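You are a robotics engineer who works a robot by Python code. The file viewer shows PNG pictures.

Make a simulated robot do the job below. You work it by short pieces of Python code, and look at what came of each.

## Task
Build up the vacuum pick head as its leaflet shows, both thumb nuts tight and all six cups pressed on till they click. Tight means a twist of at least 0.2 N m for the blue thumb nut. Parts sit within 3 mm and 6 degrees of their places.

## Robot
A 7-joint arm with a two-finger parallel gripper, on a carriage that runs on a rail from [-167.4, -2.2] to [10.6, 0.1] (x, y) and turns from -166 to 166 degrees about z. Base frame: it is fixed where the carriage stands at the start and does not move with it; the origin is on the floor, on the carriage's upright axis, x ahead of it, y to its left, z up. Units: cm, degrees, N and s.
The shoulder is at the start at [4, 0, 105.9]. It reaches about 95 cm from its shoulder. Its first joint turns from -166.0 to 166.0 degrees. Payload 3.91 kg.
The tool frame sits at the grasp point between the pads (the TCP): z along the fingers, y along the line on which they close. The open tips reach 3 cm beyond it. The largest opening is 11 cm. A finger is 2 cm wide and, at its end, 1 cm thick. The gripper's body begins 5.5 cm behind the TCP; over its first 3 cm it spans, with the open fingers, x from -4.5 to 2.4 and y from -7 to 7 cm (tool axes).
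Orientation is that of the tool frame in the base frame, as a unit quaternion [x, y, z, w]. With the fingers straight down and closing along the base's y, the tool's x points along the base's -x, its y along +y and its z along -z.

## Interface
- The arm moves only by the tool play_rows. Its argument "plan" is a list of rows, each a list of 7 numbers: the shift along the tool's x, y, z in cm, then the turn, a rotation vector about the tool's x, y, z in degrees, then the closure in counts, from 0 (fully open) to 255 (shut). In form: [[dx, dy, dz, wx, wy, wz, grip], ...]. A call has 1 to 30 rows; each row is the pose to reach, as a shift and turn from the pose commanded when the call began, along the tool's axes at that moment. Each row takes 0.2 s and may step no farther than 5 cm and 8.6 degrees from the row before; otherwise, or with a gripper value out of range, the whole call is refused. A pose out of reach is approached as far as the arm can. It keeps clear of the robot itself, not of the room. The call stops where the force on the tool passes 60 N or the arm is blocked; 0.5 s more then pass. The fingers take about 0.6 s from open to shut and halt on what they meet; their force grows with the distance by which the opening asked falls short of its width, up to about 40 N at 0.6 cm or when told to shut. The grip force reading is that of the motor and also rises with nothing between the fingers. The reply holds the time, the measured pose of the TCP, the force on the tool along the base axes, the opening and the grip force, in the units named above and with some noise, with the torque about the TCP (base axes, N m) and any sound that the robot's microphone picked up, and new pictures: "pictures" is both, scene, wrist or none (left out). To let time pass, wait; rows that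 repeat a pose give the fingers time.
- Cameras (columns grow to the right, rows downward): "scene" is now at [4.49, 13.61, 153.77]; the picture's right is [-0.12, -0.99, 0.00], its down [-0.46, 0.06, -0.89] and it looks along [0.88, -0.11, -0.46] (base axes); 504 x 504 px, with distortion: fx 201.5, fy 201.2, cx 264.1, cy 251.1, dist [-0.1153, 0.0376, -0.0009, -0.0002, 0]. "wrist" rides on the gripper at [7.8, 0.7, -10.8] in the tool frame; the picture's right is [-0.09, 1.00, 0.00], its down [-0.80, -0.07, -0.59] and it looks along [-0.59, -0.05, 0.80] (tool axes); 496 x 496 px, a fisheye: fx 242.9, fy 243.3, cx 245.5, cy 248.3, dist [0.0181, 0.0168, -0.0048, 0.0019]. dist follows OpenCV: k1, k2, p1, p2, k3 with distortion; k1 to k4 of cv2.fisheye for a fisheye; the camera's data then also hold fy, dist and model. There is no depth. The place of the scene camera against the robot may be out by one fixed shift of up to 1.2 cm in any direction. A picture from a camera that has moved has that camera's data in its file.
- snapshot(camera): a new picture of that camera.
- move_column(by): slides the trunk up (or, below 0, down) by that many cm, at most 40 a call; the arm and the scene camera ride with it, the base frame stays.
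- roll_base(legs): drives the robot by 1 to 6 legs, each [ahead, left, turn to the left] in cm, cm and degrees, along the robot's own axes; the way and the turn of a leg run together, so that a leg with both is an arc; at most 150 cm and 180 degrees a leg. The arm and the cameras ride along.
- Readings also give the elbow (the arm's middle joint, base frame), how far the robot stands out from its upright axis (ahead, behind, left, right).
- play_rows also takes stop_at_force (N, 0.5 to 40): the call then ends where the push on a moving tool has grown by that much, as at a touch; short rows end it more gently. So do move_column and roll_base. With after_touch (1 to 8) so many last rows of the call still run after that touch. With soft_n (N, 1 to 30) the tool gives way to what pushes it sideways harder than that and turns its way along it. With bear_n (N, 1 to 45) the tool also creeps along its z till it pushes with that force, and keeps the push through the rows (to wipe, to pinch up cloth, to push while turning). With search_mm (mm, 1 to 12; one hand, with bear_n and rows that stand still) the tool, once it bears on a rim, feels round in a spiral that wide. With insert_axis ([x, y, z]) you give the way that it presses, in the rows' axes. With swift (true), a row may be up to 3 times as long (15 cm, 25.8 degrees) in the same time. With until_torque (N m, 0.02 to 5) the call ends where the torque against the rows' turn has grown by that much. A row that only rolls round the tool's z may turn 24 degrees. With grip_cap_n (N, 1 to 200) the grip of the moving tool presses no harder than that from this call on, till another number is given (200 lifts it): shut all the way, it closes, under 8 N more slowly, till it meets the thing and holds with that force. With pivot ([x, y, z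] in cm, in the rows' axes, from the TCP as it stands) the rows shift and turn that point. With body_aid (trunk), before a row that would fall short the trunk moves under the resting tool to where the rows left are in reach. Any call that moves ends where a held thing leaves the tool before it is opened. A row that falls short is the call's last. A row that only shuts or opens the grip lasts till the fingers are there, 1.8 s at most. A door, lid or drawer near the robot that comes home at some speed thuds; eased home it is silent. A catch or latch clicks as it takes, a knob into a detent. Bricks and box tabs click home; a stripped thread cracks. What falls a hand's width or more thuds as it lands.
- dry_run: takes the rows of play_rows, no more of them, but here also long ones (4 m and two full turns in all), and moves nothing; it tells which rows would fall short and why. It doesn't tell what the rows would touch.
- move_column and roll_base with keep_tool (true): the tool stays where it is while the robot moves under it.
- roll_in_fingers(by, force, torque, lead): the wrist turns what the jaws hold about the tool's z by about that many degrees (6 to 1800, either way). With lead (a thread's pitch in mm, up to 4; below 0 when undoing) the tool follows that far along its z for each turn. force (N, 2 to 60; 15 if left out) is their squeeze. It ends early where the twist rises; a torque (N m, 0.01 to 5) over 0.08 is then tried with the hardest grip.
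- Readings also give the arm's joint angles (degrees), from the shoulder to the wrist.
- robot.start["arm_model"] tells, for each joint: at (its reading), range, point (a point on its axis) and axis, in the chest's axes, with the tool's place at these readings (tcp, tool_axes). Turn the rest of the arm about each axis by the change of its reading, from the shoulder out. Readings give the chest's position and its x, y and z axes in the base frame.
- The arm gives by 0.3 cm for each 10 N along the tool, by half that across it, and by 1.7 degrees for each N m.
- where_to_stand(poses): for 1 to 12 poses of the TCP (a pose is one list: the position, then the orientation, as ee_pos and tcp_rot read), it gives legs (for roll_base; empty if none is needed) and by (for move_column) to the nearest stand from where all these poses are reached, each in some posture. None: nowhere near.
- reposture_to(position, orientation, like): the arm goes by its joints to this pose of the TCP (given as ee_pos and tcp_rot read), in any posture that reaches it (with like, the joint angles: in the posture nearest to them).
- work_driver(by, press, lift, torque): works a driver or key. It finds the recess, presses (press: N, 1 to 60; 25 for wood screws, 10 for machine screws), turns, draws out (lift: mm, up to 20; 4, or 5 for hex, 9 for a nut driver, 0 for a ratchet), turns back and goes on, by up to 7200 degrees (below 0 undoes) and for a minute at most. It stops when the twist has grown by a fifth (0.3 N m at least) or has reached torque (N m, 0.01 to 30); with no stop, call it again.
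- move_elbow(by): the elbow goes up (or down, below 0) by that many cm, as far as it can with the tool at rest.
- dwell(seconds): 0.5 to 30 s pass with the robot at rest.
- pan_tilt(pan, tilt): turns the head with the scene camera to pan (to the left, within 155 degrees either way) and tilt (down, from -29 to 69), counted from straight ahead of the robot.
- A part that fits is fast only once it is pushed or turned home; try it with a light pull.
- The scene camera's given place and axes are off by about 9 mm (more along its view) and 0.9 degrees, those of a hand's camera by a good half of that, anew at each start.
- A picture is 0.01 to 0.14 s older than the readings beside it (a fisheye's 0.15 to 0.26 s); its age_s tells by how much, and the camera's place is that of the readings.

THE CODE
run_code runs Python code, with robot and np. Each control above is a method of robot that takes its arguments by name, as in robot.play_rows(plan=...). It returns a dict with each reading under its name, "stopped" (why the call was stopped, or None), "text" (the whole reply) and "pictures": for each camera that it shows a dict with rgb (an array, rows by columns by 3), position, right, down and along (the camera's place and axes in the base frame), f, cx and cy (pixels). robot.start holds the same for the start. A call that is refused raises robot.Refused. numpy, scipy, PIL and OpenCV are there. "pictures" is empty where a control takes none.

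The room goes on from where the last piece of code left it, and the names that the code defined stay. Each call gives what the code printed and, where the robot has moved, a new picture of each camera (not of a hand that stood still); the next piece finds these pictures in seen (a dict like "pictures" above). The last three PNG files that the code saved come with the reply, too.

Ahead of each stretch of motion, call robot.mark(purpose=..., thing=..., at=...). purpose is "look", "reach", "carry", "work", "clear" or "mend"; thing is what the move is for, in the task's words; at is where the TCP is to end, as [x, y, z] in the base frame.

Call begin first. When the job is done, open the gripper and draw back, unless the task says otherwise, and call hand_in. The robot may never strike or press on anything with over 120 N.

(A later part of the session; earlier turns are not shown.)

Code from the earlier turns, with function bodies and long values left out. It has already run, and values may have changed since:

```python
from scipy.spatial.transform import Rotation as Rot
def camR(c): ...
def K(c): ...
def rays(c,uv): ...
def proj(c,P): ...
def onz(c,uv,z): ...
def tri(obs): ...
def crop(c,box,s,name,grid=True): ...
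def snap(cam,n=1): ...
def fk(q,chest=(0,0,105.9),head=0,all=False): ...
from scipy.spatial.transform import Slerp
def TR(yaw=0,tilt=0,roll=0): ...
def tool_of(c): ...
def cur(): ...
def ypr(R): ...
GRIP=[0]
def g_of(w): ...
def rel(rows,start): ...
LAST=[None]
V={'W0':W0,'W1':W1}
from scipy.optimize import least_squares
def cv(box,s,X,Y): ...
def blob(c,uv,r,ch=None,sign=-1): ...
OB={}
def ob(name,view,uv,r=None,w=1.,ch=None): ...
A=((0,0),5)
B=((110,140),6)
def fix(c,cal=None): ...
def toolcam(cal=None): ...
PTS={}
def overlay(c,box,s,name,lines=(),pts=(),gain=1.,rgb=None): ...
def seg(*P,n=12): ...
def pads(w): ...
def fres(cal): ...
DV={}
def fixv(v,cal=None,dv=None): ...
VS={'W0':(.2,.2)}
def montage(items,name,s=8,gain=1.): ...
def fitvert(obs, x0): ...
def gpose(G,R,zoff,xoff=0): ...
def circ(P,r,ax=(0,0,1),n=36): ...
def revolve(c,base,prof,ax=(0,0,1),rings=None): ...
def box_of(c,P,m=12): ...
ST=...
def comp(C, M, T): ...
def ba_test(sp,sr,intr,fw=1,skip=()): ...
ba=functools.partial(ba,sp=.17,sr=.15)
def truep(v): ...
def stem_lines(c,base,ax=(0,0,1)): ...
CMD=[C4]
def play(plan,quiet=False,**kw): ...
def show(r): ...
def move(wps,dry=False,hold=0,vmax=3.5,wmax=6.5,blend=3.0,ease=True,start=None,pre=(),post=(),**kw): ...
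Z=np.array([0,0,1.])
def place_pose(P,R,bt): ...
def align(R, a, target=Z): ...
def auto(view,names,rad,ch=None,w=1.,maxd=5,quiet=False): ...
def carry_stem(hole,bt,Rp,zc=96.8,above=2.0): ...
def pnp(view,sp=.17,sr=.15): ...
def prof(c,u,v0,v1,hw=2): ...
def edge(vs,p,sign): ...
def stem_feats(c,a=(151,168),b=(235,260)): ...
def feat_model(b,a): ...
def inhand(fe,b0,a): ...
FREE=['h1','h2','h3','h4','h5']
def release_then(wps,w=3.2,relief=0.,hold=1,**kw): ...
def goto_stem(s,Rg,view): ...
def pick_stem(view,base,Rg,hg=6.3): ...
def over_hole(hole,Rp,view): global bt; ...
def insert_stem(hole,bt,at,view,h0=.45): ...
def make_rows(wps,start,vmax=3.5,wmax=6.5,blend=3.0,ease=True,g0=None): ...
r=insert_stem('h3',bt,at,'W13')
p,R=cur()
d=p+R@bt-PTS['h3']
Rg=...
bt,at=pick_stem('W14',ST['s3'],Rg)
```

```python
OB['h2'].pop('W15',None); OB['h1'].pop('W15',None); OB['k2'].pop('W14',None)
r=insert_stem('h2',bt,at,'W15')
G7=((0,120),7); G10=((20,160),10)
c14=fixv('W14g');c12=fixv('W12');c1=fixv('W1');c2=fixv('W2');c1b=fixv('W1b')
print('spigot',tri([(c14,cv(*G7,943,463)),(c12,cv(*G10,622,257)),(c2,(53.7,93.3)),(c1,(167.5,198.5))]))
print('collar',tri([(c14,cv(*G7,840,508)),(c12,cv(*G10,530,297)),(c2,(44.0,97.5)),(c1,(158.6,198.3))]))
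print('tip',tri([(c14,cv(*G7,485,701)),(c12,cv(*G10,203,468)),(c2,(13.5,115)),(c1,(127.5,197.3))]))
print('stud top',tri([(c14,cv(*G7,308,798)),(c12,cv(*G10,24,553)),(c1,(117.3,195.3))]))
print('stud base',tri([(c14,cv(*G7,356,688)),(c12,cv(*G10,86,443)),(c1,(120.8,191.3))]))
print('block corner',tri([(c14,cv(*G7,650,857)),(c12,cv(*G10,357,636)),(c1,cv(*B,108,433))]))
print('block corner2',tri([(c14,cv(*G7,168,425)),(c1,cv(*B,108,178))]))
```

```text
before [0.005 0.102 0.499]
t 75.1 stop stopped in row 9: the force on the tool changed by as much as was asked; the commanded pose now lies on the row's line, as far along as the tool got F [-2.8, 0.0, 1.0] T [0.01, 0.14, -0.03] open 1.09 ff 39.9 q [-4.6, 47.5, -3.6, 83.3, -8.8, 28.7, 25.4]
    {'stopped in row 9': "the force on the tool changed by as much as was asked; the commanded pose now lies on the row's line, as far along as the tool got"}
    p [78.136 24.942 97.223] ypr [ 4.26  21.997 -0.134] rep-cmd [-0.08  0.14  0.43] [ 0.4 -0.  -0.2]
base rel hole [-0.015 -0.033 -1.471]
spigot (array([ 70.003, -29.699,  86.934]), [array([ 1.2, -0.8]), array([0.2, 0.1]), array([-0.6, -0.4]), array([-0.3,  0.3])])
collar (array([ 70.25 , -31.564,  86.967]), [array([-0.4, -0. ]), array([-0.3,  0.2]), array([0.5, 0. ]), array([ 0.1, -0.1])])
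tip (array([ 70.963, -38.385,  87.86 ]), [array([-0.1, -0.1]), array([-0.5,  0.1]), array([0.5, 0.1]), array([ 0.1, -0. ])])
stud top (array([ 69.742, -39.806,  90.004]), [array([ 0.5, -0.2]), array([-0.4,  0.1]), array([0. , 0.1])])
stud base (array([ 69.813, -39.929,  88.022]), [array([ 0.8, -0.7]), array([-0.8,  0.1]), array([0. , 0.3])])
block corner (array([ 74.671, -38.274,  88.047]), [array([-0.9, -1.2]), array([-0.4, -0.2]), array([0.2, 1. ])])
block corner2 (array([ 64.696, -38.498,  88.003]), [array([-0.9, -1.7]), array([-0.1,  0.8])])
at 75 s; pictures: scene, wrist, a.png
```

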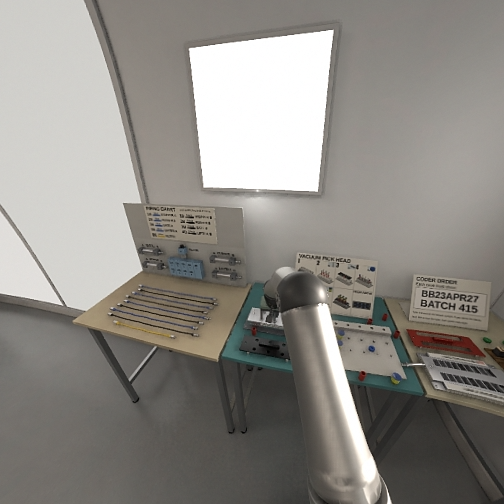

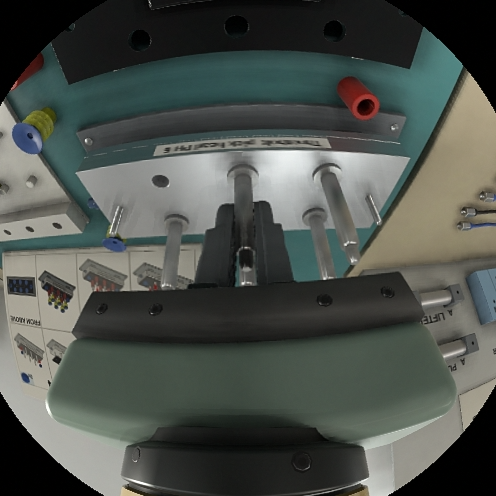

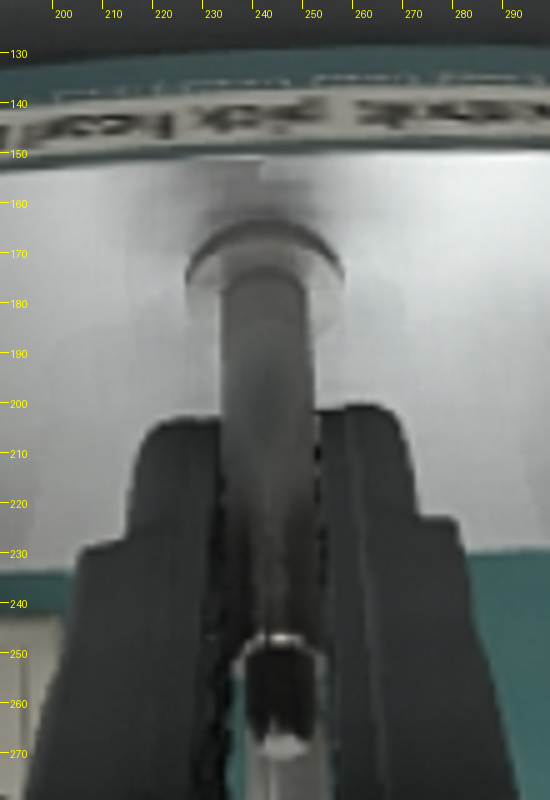

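```python
FREE=['h1']
CH=np.array([10.93,0.15,113.85]); HD=19.97
def ik(p,R,q0,n=30):
    q=np.array(q0,float)
    for it in range(n):
        p0,R_=fk(q,CH,HD); e=np.r_[p-p0,Rot.from_matrix(R@R_.T).as_rotvec()*20]
        if np.linalg.norm(e)<1e-3: break
        J=np.zeros((6,7))
        for j in range(7):
            d=q.copy();d[j]+=.01;p1,R1=fk(d,CH,HD);J[:,j]=np.r_[p1-p0,Rot.from_matrix(R1@R_.T).as_rotvec()*20]/.01
        q+=np.clip(J.T@np.linalg.solve(J@J.T+1e-4*np.eye(6),e),-8,8)
    return q,np.linalg.norm(e)
def sim(wps,start=None,q=None,every=3,**kw):
    q=LAST[0]['joint angles'] if q is None else q
    rows=make_rows(wps,start or CMD[0],**kw)
    for i,(p,R,g) in enumerate(rows):
        q,e=ik(p,R,q)
        if i%every==0 or i==len(rows)-1: print(i,np.round(p,1),np.round(q,0),round(e,2))
    return q
SB=np.array([70.03,-29.72,86.74]); SA=np.array([70.96,-38.39,87.86])-SB; SA/=np.linalg.norm(SA); print(SA)
yaw=np.degrees(np.arctan2(SA[1],SA[0])); print(yaw)
RL=TR(yaw,-22); GL=SB+SA*5.3; pL=gpose(GL,RL,2.1); preL=pL-RL[:,2]*6; print(pL,preL,'lowest',(pL+RL@[-1,0,3]))
p,R=CMD[0]
wp=[(p+Z*8+[-1,0,0],R),([73,-20,104.5],TR(-55,-5)),(preL,RL),(pL,RL)]
move(wp,dry=True); q=sim(wp)
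btL=RL.T@(SB-pL); atL=RL.T@SA; print(btL,atL)
tl=np.degrees(np.arctan2(-atL[0],-atL[2])); RP=TR(50,tl); pp=place_pose(PTS['h1']+Z*2,RP,btL); print(tl,pp)
wp2=[(pL+Z*7+[0,2,0],RL),([70,-15,103],TR(-20,15)),(pp+[-2,-3,4.5],RP),(pp,RP)]
sim(wp2,(pL,RL),q)
```

```text
[ 0.106 -0.986  0.127]
-83.87749633851269
[ 70.675 -35.729  89.362] [ 70.914 -37.964  94.925] lowest [ 70.654 -35.534  86.206]
26 rows: every row is in reach
0 [78.  24.9 98.6] [-5. 46. -4. 83. -9. 30. 25.] 0.0
3 [ 76.9  21.8 105.2] [-2. 38. -3. 85. -7. 37. 25.] 0.0
6 [ 75.9  11.4 105. ] [ 7. 36. -4. 89. -1. 41. 25.] 0.0
9 [ 74.9   1.  104.8] [17. 36. -6. 88.  4. 47. 24.] 0.0
12 [ 74.   -9.4 104.7] [26. 39. -8. 83.  8. 56. 25.] 0.0
15 [ 73.  -19.8 104.2] [ 34.  46. -11.  72.  12.  67.  27.] 0.0
18 [ 71.9 -29.1  99.7] [ 46.  58. -11.  57.  19.  77.  31.] 0.0
21 [ 70.9 -37.1  94.3] [ 56.  76. -10.  30.  25.  91.  40.] 0.0
24 [ 70.7 -35.8  89.6] [ 55.  77. -10.  36.  25.  84.  39.] 0.0
25 [ 70.7 -35.7  89.4] [ 55.  77. -10.  37.  25.  84.  38.] 0.0
[ 4.621 -0.     4.695] [-0.872 -0.    -0.49 ]
60.68076163028764 [77.502 17.589 99.622]
0 [ 70.7 -35.3  90.7] [ 55.  75. -10.  39.  25.  84.  38.] 0.0
3 [ 70.6 -31.9  97. ] [ 51.  62. -10.  54.  23.  79.  34.] 0.0
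6 [ 70.4 -26.9  98.8] [ 44.  51. -10.  71.  18.  64.  21.] 0.0
9 [ 70.3 -22.  100.5] [39. 42. -8. 85. 13. 51. 11.] 0.0
12 [ 70.1 -17.  102.3] [34. 35. -6. 96.  7. 38.  3.] 0.0
15 [ 70.8 -10.9 103.2] [ 36.  30.   3. 105.   8.  25.  -9.] 0.0
18 [ 72.1  -3.9 103.4] [ 50.  30.  24. 111.  14.  12. -29.] 0.0
21 [ 73.4   3.1 103.7] [ 64.  39.  47. 113.  12.   3. -44.] 0.0
24 [ 74.7  10.  103.9] [ 68.  52.  60. 112.   2.  -1. -55.] 0.0
27 [ 76.5  16.1 101.8] [ 64.  65.  64. 106.  -6.  -1. -63.] 0.0
30 [77.5 17.6 99.6] [ 60.  67.  62. 104.  -7.  -3. -64.] 0.0
at 75 s; pictures: scene, wrist
```

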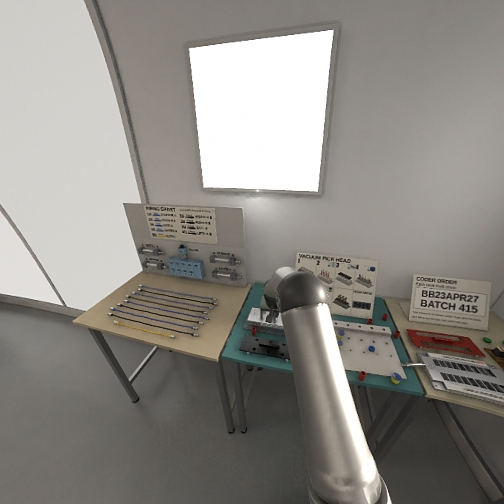

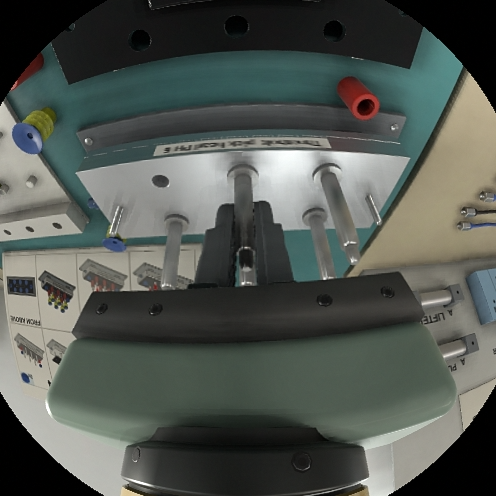

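```python
def ik3(p,R,q0,q3=0,n=60):
    q=np.array(q0,float); q[2]=q3; js=[0,1,3,4,5,6]
    for it in range(n):
        p0,R_=fk(q,CH,HD); e=np.r_[p-p0,Rot.from_matrix(R@R_.T).as_rotvec()*20]
        if np.linalg.norm(e)<1e-3: break
        J=np.zeros((6,6))
        for k,j in enumerate(js):
            d=q.copy();d[j]+=.01;p1,R1=fk(d,CH,HD);J[:,k]=np.r_[p1-p0,Rot.from_matrix(R1@R_.T).as_rotvec()*20]/.01
        q[js]+=np.clip(J.T@np.linalg.solve(J@J.T+1e-6*np.eye(6),e),-10,10)
    return np.round(q),round(np.linalg.norm(e),2)
for y in(-10,10,20,35,50,70):
    RP=TR(y,tl); pp=place_pose(PTS['h1']+Z*2,RP,btL)
    print(y,ik3(pp,RP,[10,25,0,110,0,-25,0]),ik3(pp,RP,[10,25,0,110,90,40,-100]))
for y in (10,20,50):
    RP=TR(y,tl); pp=place_pose(PTS['h1']+Z*2,RP,btL); p,R=CMD[0]
    t=robot.dry_run(plan=rel([(p+Z*8,R,0),(pL+Z*5,RL,0),(pL,RL,0),(pL+Z*7,RL,0),(np.array([70,-15,103]),TR(-20,15),0),(pp+Z*4,RP,0),(pp,RP,0),(pp-Z*3.5,RP,0)],CMD[0]))['text']; print(y,t)
c14=fixv('W14g')
print('nb table edge pts',[onz(c14,cv(*G7,*q),85.8)[0] for q in [(1210,1065),(700,520),(240,10)]],[onz(fixv('W1'),cv(*B,*q),85.8)[0] for q in [(226,50),(205,450)]])
print('base corner',tri([(c14,cv(*G7,770,866)),(fixv('W12'),cv(*G10,490,662)),(fixv('W1'),cv(*B,126,476))]))
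print('base foot',tri([(c14,cv(*G7,776,822)),(fixv('W12'),cv(*G10,509,616))]))
print('our table corner',tri([(fixv('W14'),(79.5,94)),(fixv('W1'),cv(*B,262,62))]))
```

```text
-10 (array([ -5.,  43.,   0., 108.,  52., -39., -26.]), np.float64(0.0)) (array([  -5.,   43.,    0.,  108.,  232.,   39., -206.]), np.float64(0.0))
10 (array([  2.,  40.,   0., 113.,  11., -35.,  -6.]), np.float64(0.0)) (array([   2.,   40.,    0.,  113.,  191.,   35., -186.]), np.float64(0.0))
20 (array([  7.,  40.,   0., 114., -10., -35.,   5.]), np.float64(0.0)) (array([   7.,   40.,    0.,  114.,  170.,   35., -175.]), np.float64(0.0))
35 (array([ 13.,  42.,   0., 110., -42., -37.,  21.]), np.float64(0.0)) (array([  13.,   42.,    0.,  110.,  138.,   37., -159.]), np.float64(0.0))
50 (array([ 17.,  44.,   0., 104., -69., -43.,  34.]), np.float64(0.0)) (array([  17.,   44.,    0.,  104.,  111.,   43., -146.]), np.float64(0.0))
70 (array([ 21.,  50.,   0.,  91., -96., -56.,  46.]), np.float64(0.0)) (array([  21.,   50.,    0.,   91.,   84.,   56., -134.]), np.float64(0.0))
10 every row is in reach
20 every row is in reach
50 every row is in reach
nb table edge pts [array([ 87.835, -34.814,  85.8  ]), array([ 70.719, -34.728,  85.8  ]), array([ 61.612, -35.271,  85.8  ])] [array([ 60.17 , -35.373,  85.8  ]), array([ 75.783, -35.23 ,  85.8  ])]
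base corner (array([ 77.209, -38.114,  86.752]), [array([-0.5, -0.7]), array([-0.3, -0.2]), array([0.2, 0.7])])
base foot (array([ 77.919, -38.907,  85.316]), [array([ 0.1, -0.4]), array([-0.1,  0.3])])
our table corner (array([ 60.501, -34.14 ,  85.657]), [array([-0. , -0.8]), array([-0.2,  0.3])])
at 75 s; pictures: scene, wrist
```

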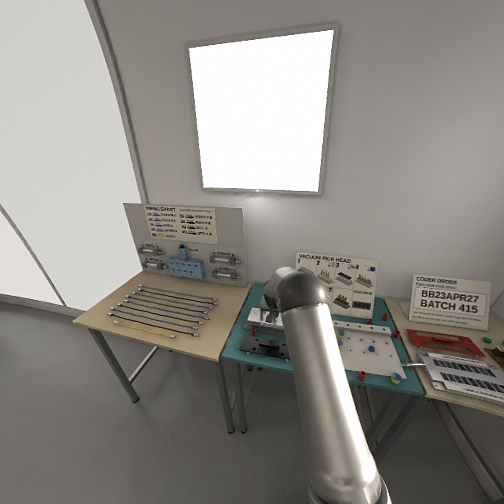

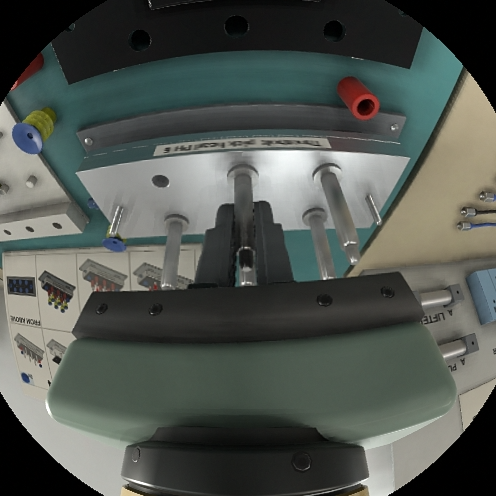

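```python
robot.mark(purpose='reach',thing='stem',at=list(pL))
preL=pL+np.array([0,-.3,5.0]); p,R=CMD[0]
r=release_then([(p+Z*8+[-1,0,0],R),([72,-22,103],TR(-62,-8)),(preL+[0,1,3],RL),(preL,RL,g_of(3.2))])
V['W16']=snap('wrist',4); VS['W16']=(.08,.08)
c=fixv('W16')
overlay(c,box_of(c,[SB,SB+SA*9],45),7,'a.png',stem_lines(c,SB,SA),[PTS['trayA']])
```

```text
t 80.7 stop None F [0.7, -0.2, 0.8] T [-0.03, -0.02, 0.01] open 3.15 ff 0.0 q [55.2, 73.5, -10.8, 35.8, 25.6, 88.3, 39.2]
    p [ 70.935 -36.069  94.148] ypr [-83.768 -22.126   0.022] rep-cmd [ 0.26 -0.04 -0.21] [ 0.1 -0.1  0. ]
at 81 s; pictures: scene, wrist, a.png
```

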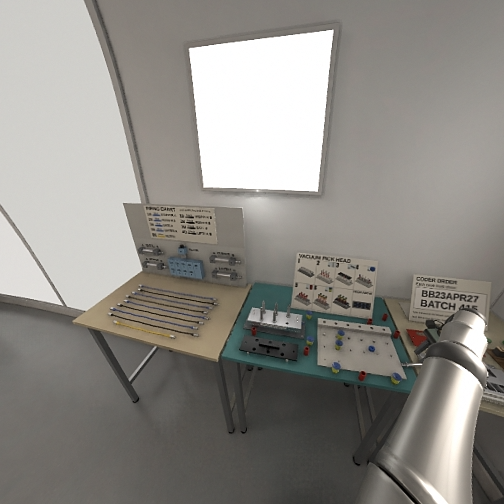

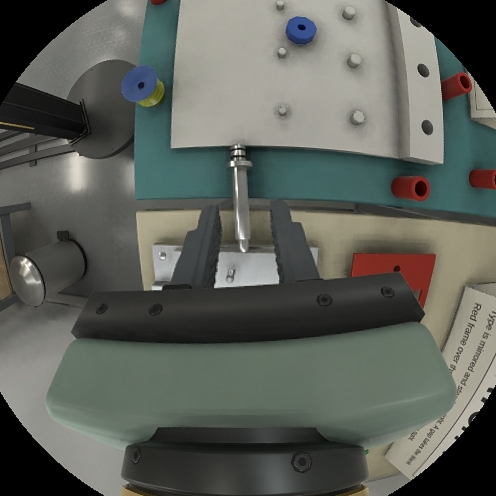

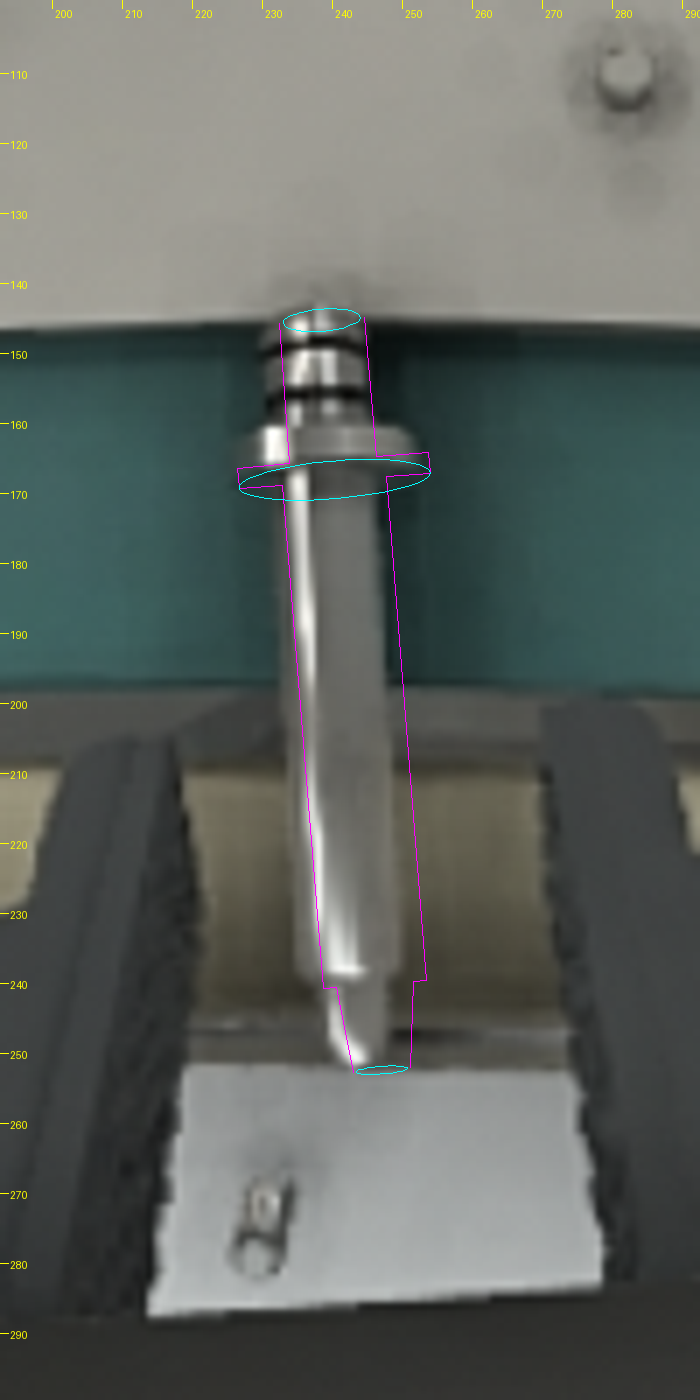

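```python
auto('W16',['k0','k1'],.58); auto('W16',['n1'],.3,2); auto('W16',['c6'],.25,2); auto('W16',['r4'],.65,0)
auto('W14',['n1'],.3,2); auto('W14',['c6','c5'],.25,2); auto('W14',['r3'],.65,0)
auto('W14g',['n1'],.3,2); auto('W14g',['c6'],.25,2); auto('W14g',['k0','k1','k3','k4','k5'],.58)
ob('trayA','W14g',cv(*G7,698,41),None,.6); ob('trayA','W16',(171,147.3),None,.4)
ob('r6','W16',(421,188),9,ch=0); ob('r6','W2',cv(*A,377,896),None,.6); ob('r6','W10',(63.5,169.5),None,.3)
ba(verbose=['n1','c6','r4','r6','k0','trayA']); print(DV['W16'],DV['W14g'])
c14=fixv('W14g');c12=fixv('W12');c1=fixv('W1');c2=fixv('W2');c16=fixv('W16')
def f(x):
    b=x[:3];a=np.array([x[3],-1,x[4]]);a/=np.linalg.norm(a);o=[]
    for c,h,uv,w in [(c16,0,(237.0,144.8),1),(c16,1.7,(238.7,165.0),1),(c16,7.8,(242.2,239.3),1),(c16,8.8,(243.3,252),.7),
        (c14,0,cv(*G7,943,463),.3),(c14,1.7,cv(*G7,840,508),1),(c14,8.8,cv(*G7,485,701),.7),(c12,1.7,cv(*G10,530,297),.7),(c12,8.8,cv(*G10,203,468),.5),(c2,1.7,(44,97.5),.5),(c1,1.7,(158.6,198.3),1),(c1,8.8,(127.5,197.3),.7)]:
        o.append((proj(c,b+a*h)[0]-uv)*w)
    return np.concatenate(o)
s=least_squares(f,np.r_[SB,.1,.13]); print(s.x,np.round(s.fun,1))
SB=s.x[:3];SA=np.array([s.x[3],-1,s.x[4]]);SA/=np.linalg.norm(SA)
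STEM=[(0,.5),(.2,.58),(1.5,.58),(1.5,1.1),(1.9,1.1),(1.9,.6),(7.8,.6),(7.8,.45),(8.8,.33)]
montage([(c,box_of(c,[SB,SB+SA*9],15),stem_lines(c,SB,SA)) for c in(c16,c14)],'a.png',8)
```

```text
k0 [-2.6 -0.7] | k1 [-2.6 -0.3] | 
n1 [-2.3  0.6] | 
c6 [-0.8  2.2] | 

n1 [-0.5  0.1] | 
c6 [-1.3 -0.1] | c5 [0.7 0.3] | 
r3 [-0.7 -0.1] | 
n1 [-5.2  1.9] | 
c6 [-1.6 -0.2] | 
k0 [ 0.  -0.9] | k1 [-0.2 10. ] | k3 [0.8 2.5] | k4 [0.8 0.9] | k5 [1.  0.7] | 
CAL [-0.172  0.099  0.14   0.115 -0.321  0.345] sd [0.024 0.019 0.035 0.051 0.082 0.04 ] rms 0.17999947906820243
fres [-0.2 -0.7  0.2  0.3  0.3 -0.1 -0.1 -0.1  0.4 -0.4 -0.6  0.2 -0.2 -0. ]
k0 [ 86.666 -26.49   88.325] sd [0.05 0.03 0.05] {'W2': [-0.0, -0.0], 'W1': [0.0, -0.0], 'W1b': [-0.1, -0.2], 'W4': [-0.0, -0.0], 'W8': [-0.0, -0.1], 'W10': [-0.0, 0.0], 'W10g': [0.1, -0.2], 'W12': [0.1, 0.1], 'W14': [0.1, -0.0], 'W16': [0.0, 0.2], 'W14g': [0.1, 1.5]}
n1 [ 75.199 -18.719  87.837] sd [0.04 0.03 0.05] {'W2': [-0.1, 0.1], 'W1': [0.1, -0.0], 'W1b': [0.1, 0.1], 'W4': [0.1, -0.1], 'W12': [-0.1, 0.1], 'W16': [-0.0, -0.0], 'W14': [-0.0, -0.0]}
c6 [ 62.278 -24.566  88.996] sd [0.04 0.03 0.06] {'W1': [-0.4, -0.0], 'W1b': [-0.2, -0.1], 'W0': [-0.4, 0.2], 'W12': [-0.1, -0.3], 'W16': [0.0, -0.1], 'W14': [-0.0, 0.0], 'W14g': [0.0, 0.1]}
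r4 [ 91.032 -20.985  89.224] sd [0.12 0.1  0.12] {'W2': [-0.0, -0.6], 'W3': [0.0, 0.1], 'W1': [0.2, -0.2], 'W4': [-0.0, 0.3]}
trayA [ 64.194 -29.686  86.392] sd [0.05 0.05 0.08] {'W2': [-0.3, -0.0], 'W1': [-0.3, 0.5], 'W1b': [-0.3, -0.1], 'W0': [0.1, 0.5], 'W14g': [0.5, -0.4], 'W16': [-0.3, 0.3]}
r6 [ 85.444 -32.139  89.2  ] sd [0.08 0.05 0.1 ] {'W16': [0.0, 0.0], 'W2': [0.3, 0.1], 'W10': [-0.7, -1.1]}
[ 0.089 -0.03   0.121  0.001 -0.027 -0.049] [ 0.019 -0.004 -0.074 -0.037  0.025 -0.022]
[ 70.002 -29.703  86.882   0.089   0.115] [-0.1  0.2 -0.6 -0.1  0.7  0.4  0.2 -0.1  0.4 -0.2  0.4  0.3 -1.  -0.3  0.3  0.2 -0.5 -0.2  0.6 -0.2  0.8  0.   0.  -0.4]
at 81 s; pictures: a.png
```

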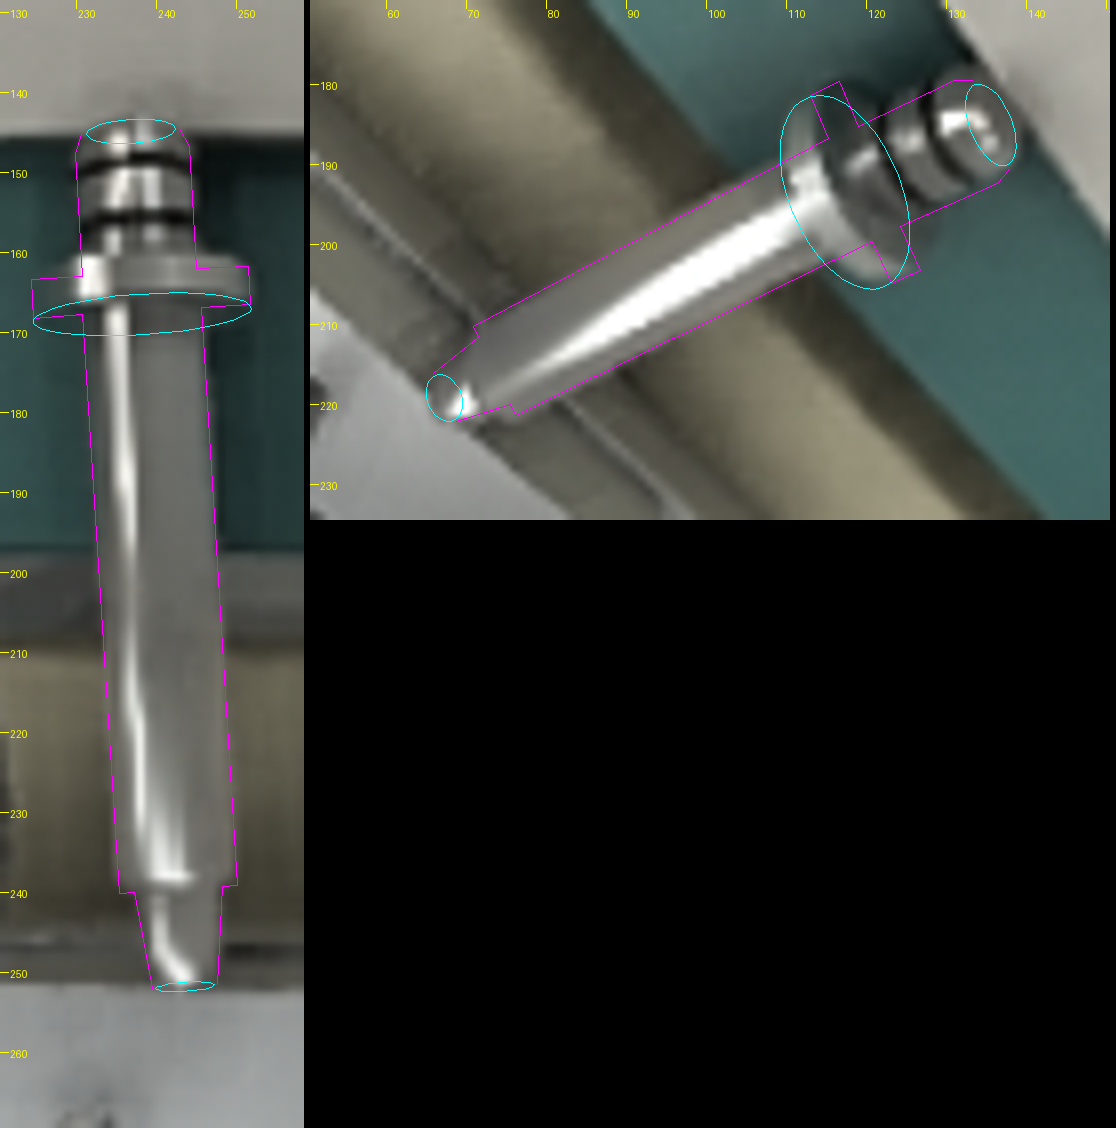

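```python
for n in('k0','k3','k4','k5'): OB[n].pop('W14g',None)
yaw=np.degrees(np.arctan2(SA[1],SA[0])); RL=TR(yaw,-22); GL=SB+SA*5.3; pL=gpose(GL,RL,2.05); print(yaw,pL,pL+RL@[-1,0,3])
pt,Rt=cur()
r=move([(pL,RL,g_of(2.6))],start=(pt,Rt),vmax=1.2,stop_at_force=6)
p,R=cur(); print('off',R.T@(GL-p))
if not r['stopped']:
    r=play([[0,0,0,0,0,0,g_of(1.7)],[0,0,0,0,0,0,255]])
V['W16g']=snap('wrist',4); p,R=tool_of(V['W16g']); bt=R.T@(SB-p); at=R.T@SA; print(bt,at)
tc=toolcam(); overlay(tc,(200,110,290,290),7,'a.png',stem_lines(tc,bt,at),rgb=V['W16g']['rgb'])
```

```text
-84.93144769548067 [ 70.535 -35.713  89.385] [ 70.517 -35.517  86.229]
t 83.6 stop None F [0.0, 1.2, -0.9] T [-0.01, -0.02, 0.0] open 2.58 ff 0.1 q [55.0, 75.3, -10.6, 39.7, 26.0, 82.4, 38.4]
    p [ 70.449 -35.605  89.506] ypr [-84.978 -21.969   0.063] rep-cmd [ 0.17  0.08 -0.09] [ 0.1 -0.1  0.1]
off [-0.151  0.073  2.12 ]
t 84.6 stop None F [-0.1, 0.8, 1.8] T [-0.01, 0.0, 0.0] open 1.04 ff 39.9 q [55.0, 75.3, -10.6, 39.7, 26.0, 82.4, 38.4]
    {'mean force': [-0.04, 0.12, -0.11]}
    p [ 70.44  -35.597  89.517] ypr [-84.948 -21.961   0.058] rep-cmd [ 0.17  0.09 -0.08] [ 0.1 -0.1  0.1]
[4.496 0.078 4.654] [-0.879  0.001 -0.477]
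at 85 s; pictures: scene, wrist, a.png
```

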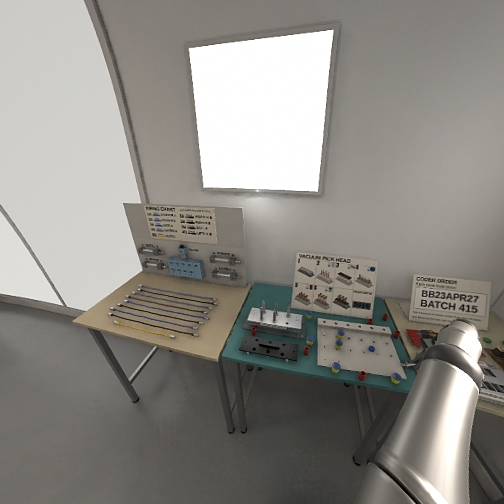

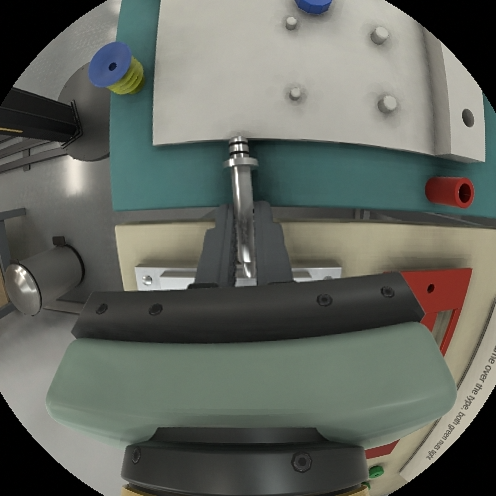

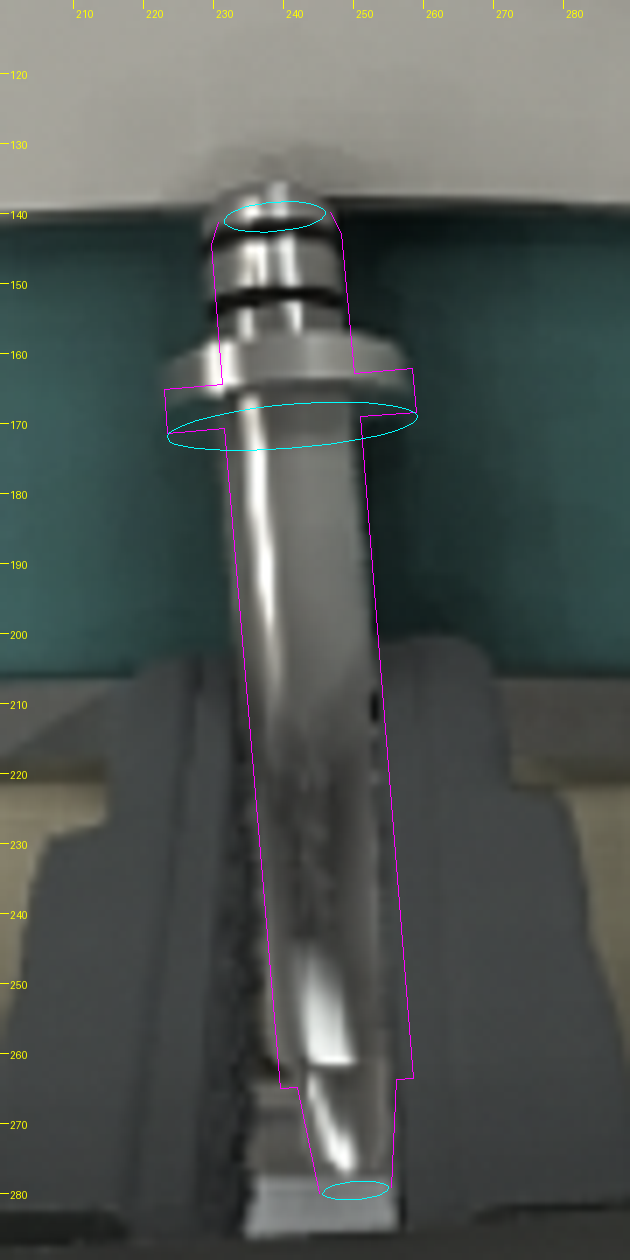

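```python
bt=np.array([4.63,0.03,4.70]); at=np.array([-0.879,0,-0.477]); tl=np.degrees(np.arctan2(-at[0],-at[2]))
RP=TR(14,tl); pp=place_pose(PTS['h1']+Z*1.8,RP,bt); p0,R_=CMD[0]
robot.mark(purpose='carry',thing='stem',at=list(place_pose(PTS['h1']-Z*1.5,RP,bt)))
wp=[(p0+Z*4,R_),(p0+Z*9+[0,4,0],R_),([70,-16,103],TR(-28,2)),([72,3,104],TR(5,26)),(pp+[-2,-2.5,4.5],TR(13,52)),(pp+[0,0,2.5],RP),(pp,RP)]
move(wp,dry=True); sim(wp)
```

```text
29 rows: every row is in reach
0 [ 70.3 -35.7  91. ] [ 55.  74. -11.  41.  26.  83.  39.] 0.0
3 [ 70.3 -31.5  98.3] [ 51.  61. -11.  54.  25.  82.  39.] 0.0
6 [ 70.2 -26.6 100. ] [ 45.  53. -10.  67.  19.  73.  27.] 0.0
9 [ 70.1 -21.8 101.4] [39. 45. -9. 78. 13. 63. 17.] 0.0
12 [ 70.  -17.  102.7] [34. 39. -8. 87.  7. 54.  8.] 0.0
15 [ 70.7  -9.  103.4] [28. 32. -3. 99.  4. 38.  2.] 0.0
18 [ 71.7  -0.1 103.8] [ 24.  28.   2. 107.   2.  23.  -3.] 0.0
21 [ 73.3   8.9 104. ] [ 17.  28.   4. 114.   1.   1.  -3.] 0.0
24 [ 75.6  17.  103.1] [  7.  33.   1. 116.   3. -25.  -3.] 0.0
27 [76.8 18.5 99.7] [  6.  40.   2. 114.   3. -36.  -3.] 0.0
28 [76.8 18.5 99.4] [  6.  41.   2. 114.   3. -36.  -3.] 0.0
at 85 s; pictures: scene, wrist
```

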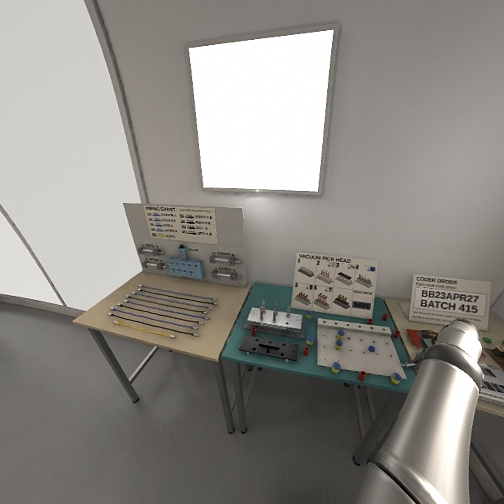

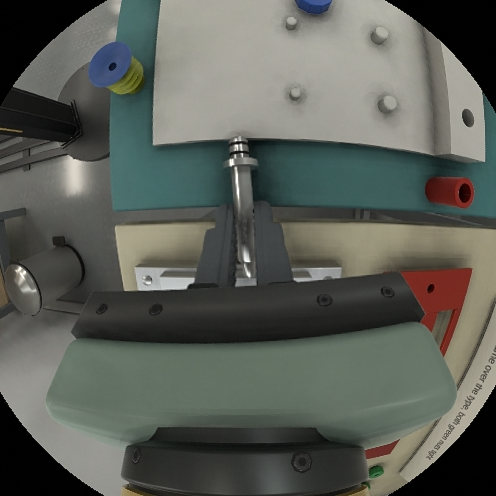

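```python
r=move(wp,hold=1)
V['W17']=snap('wrist',4); c=fixv('W17'); pt,Rt=truep('W17'); b=pt+Rt@bt; print(b-PTS['h1'],Rt@at)
L=stem_lines(c,b,Rt@at)+[circ(PTS['h1'],.62)]
for h in('h2','h3','h4','h5','h6'): L+=stem_lines(c,PTS[h]-Z*1.5)[:2]
overlay(c,(150,80,400,290),6,'a.png',L,[PTS['stR'],PTS['mA'],PTS['mB']])
```

```text
t 90.9 stop None F [0.1, 0.8, -0.3] T [0.04, -0.01, 0.05] open 1.04 ff 40.5 q [5.9, 40.9, 2.2, 113.8, 4.0, -36.3, -3.4]
    p [76.903 18.406 99.371] ypr [13.491 61.366  0.278] rep-cmd [ 0.12 -0.1  -0.06] [-0.5 -0.1  0.3]
[ 0.104 -0.097  1.734] [ 0.003 -0.002  1.   ]
at 91 s; pictures: scene, wrist, a.png
```

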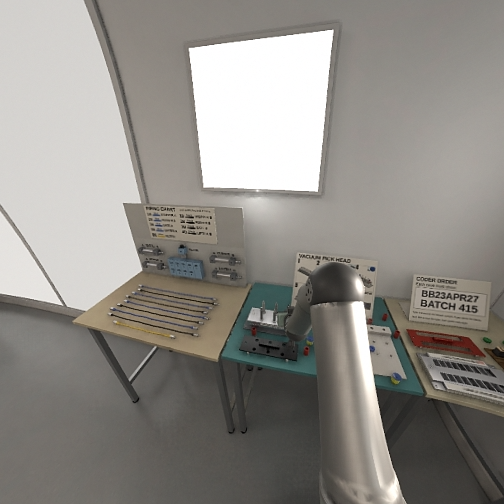

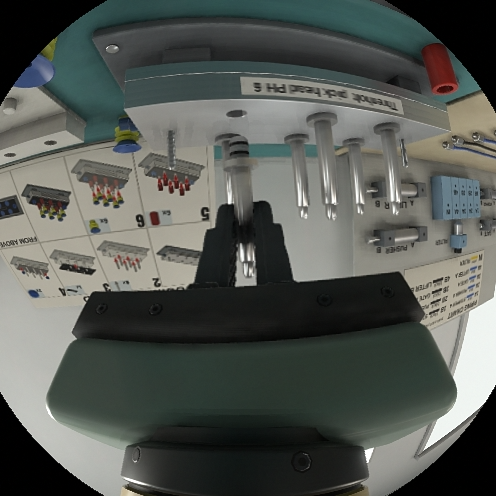

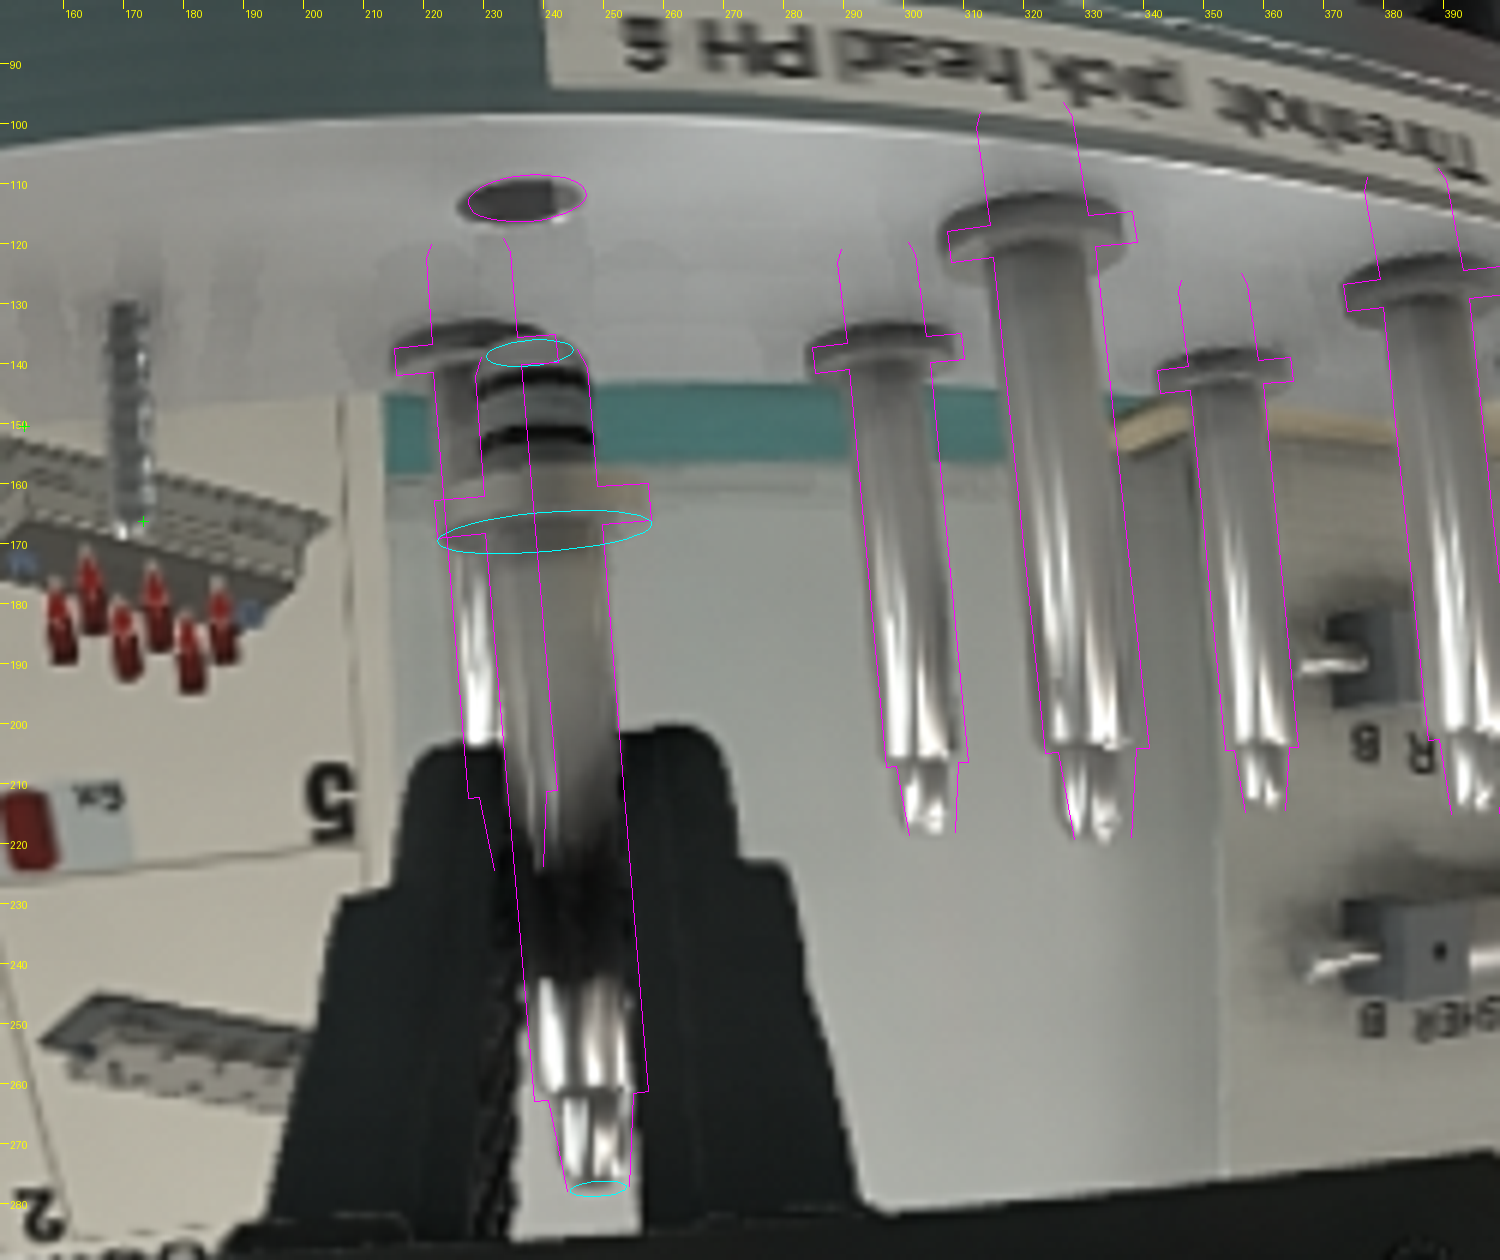

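```python
r=insert_stem('h1',bt+np.array([0,.05,0]),at,'W17')
crop(V['W17i'],(150,80,400,290),5,'a.png')
crop(np.clip(V['W17']['rgb']*1.6,0,255),(60,0,480,150),4,'b.png')
```

```text
before [ 0.074 -0.003  0.477]
t 93.6 stop stopped in row 4: the force on the tool changed by as much as was asked; the commanded pose now lies on the row's line, as far along as the tool got F [-0.2, -0.6, 0.6] T [-0.01, -0.03, -0.01] open 1.04 ff 40.1 q [5.4, 42.8, 1.8, 113.9, 4.3, -38.7, -3.8]
    {'stopped in row 4': "the force on the tool changed by as much as was asked; the commanded pose now lies on the row's line, as far along as the tool got"}
    p [76.864 18.432 97.923] ypr [14.7   61.817 -1.039] rep-cmd [ 0.18 -0.1   2.23] [ 0.4  0.5 -0.5]
base rel hole [ 0.117 -0.076  0.302]
at 94 s; pictures: scene, wrist, a.png, b.png
```

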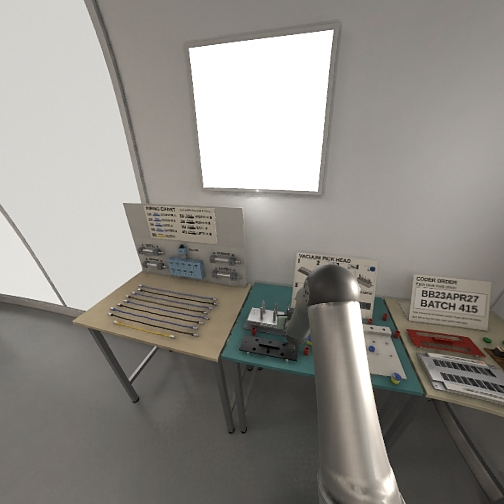

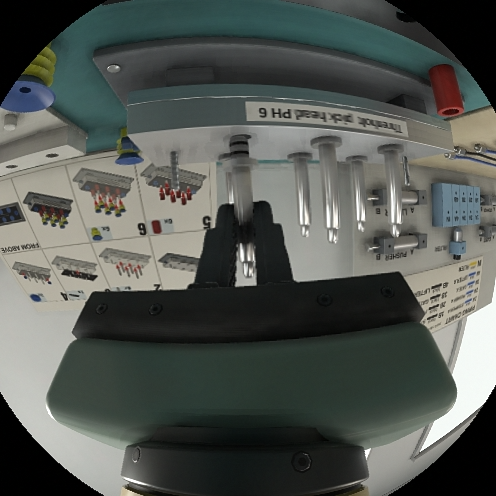

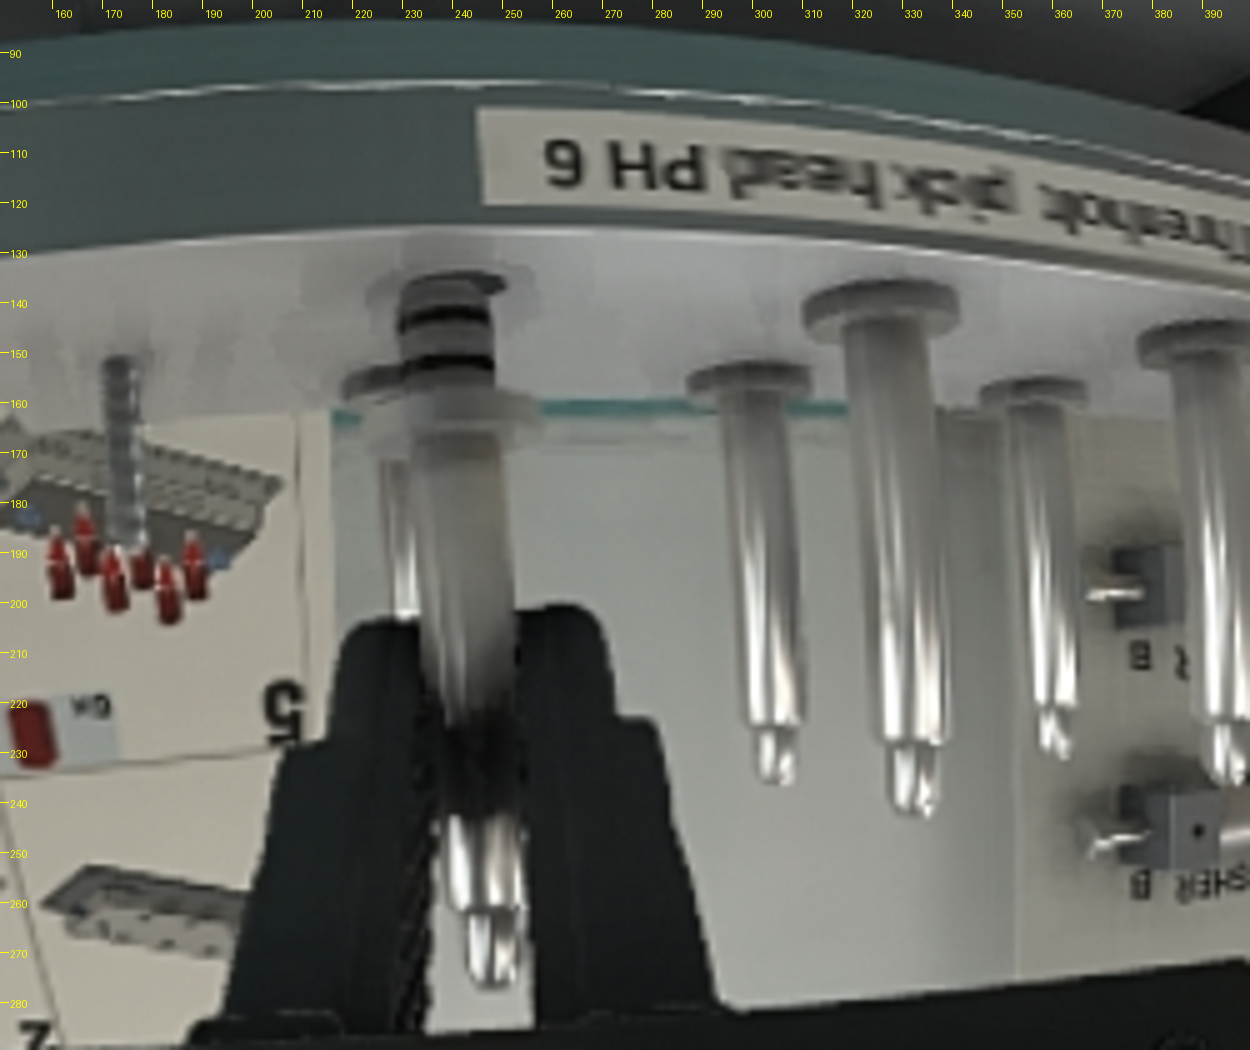

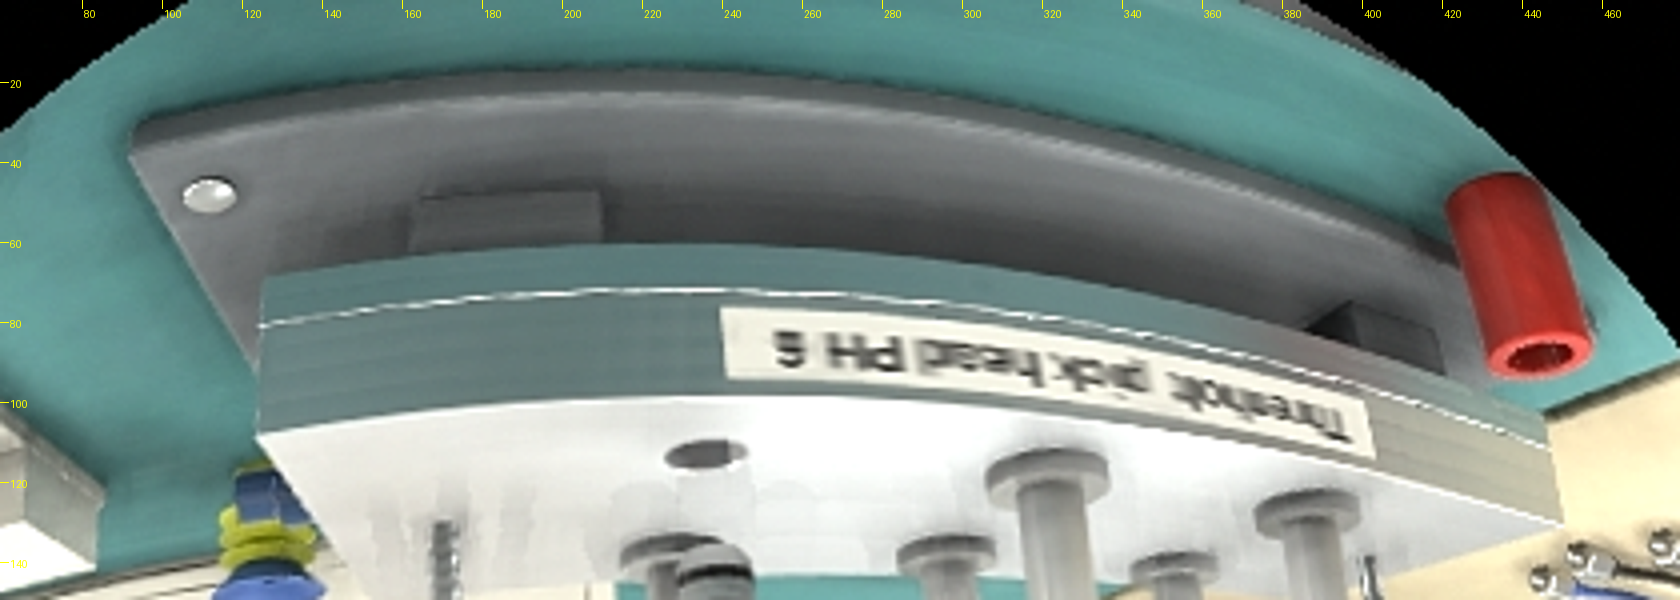

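```python
c=fixv('W17i'); pt,Rt=truep('W17i'); b=pt+Rt@bt; print(b-PTS['h1'],Rt@at)
L=stem_lines(c,b,Rt@at)+[(circ(PTS['h1'],.62),(0,255,0))]
for h in('h2','h3','h4','h5','h6'): L+=stem_lines(c,PTS[h]-Z*1.5)[:2]+[circ(PTS[h],1.1)]
overlay(c,(205,120,345,180),11,'a.png',L,gain=1.3)
crop(np.clip(V['W17i']['rgb']*1.3,0,255),(205,120,345,180),11,'b.png')
overlay(c,(100,70,480,200),4,'c.png',L,[PTS['stR'],PTS['stL'],PTS['mA'],PTS['mB'],PTS['k5'],PTS['k4'],PTS['r1'],PTS['c1']],gain=1.3)
```

```text
[ 0.129 -0.124  0.302] [-0.007  0.007  1.   ]
at 94 s; pictures: a.png, b.png, c.png
```

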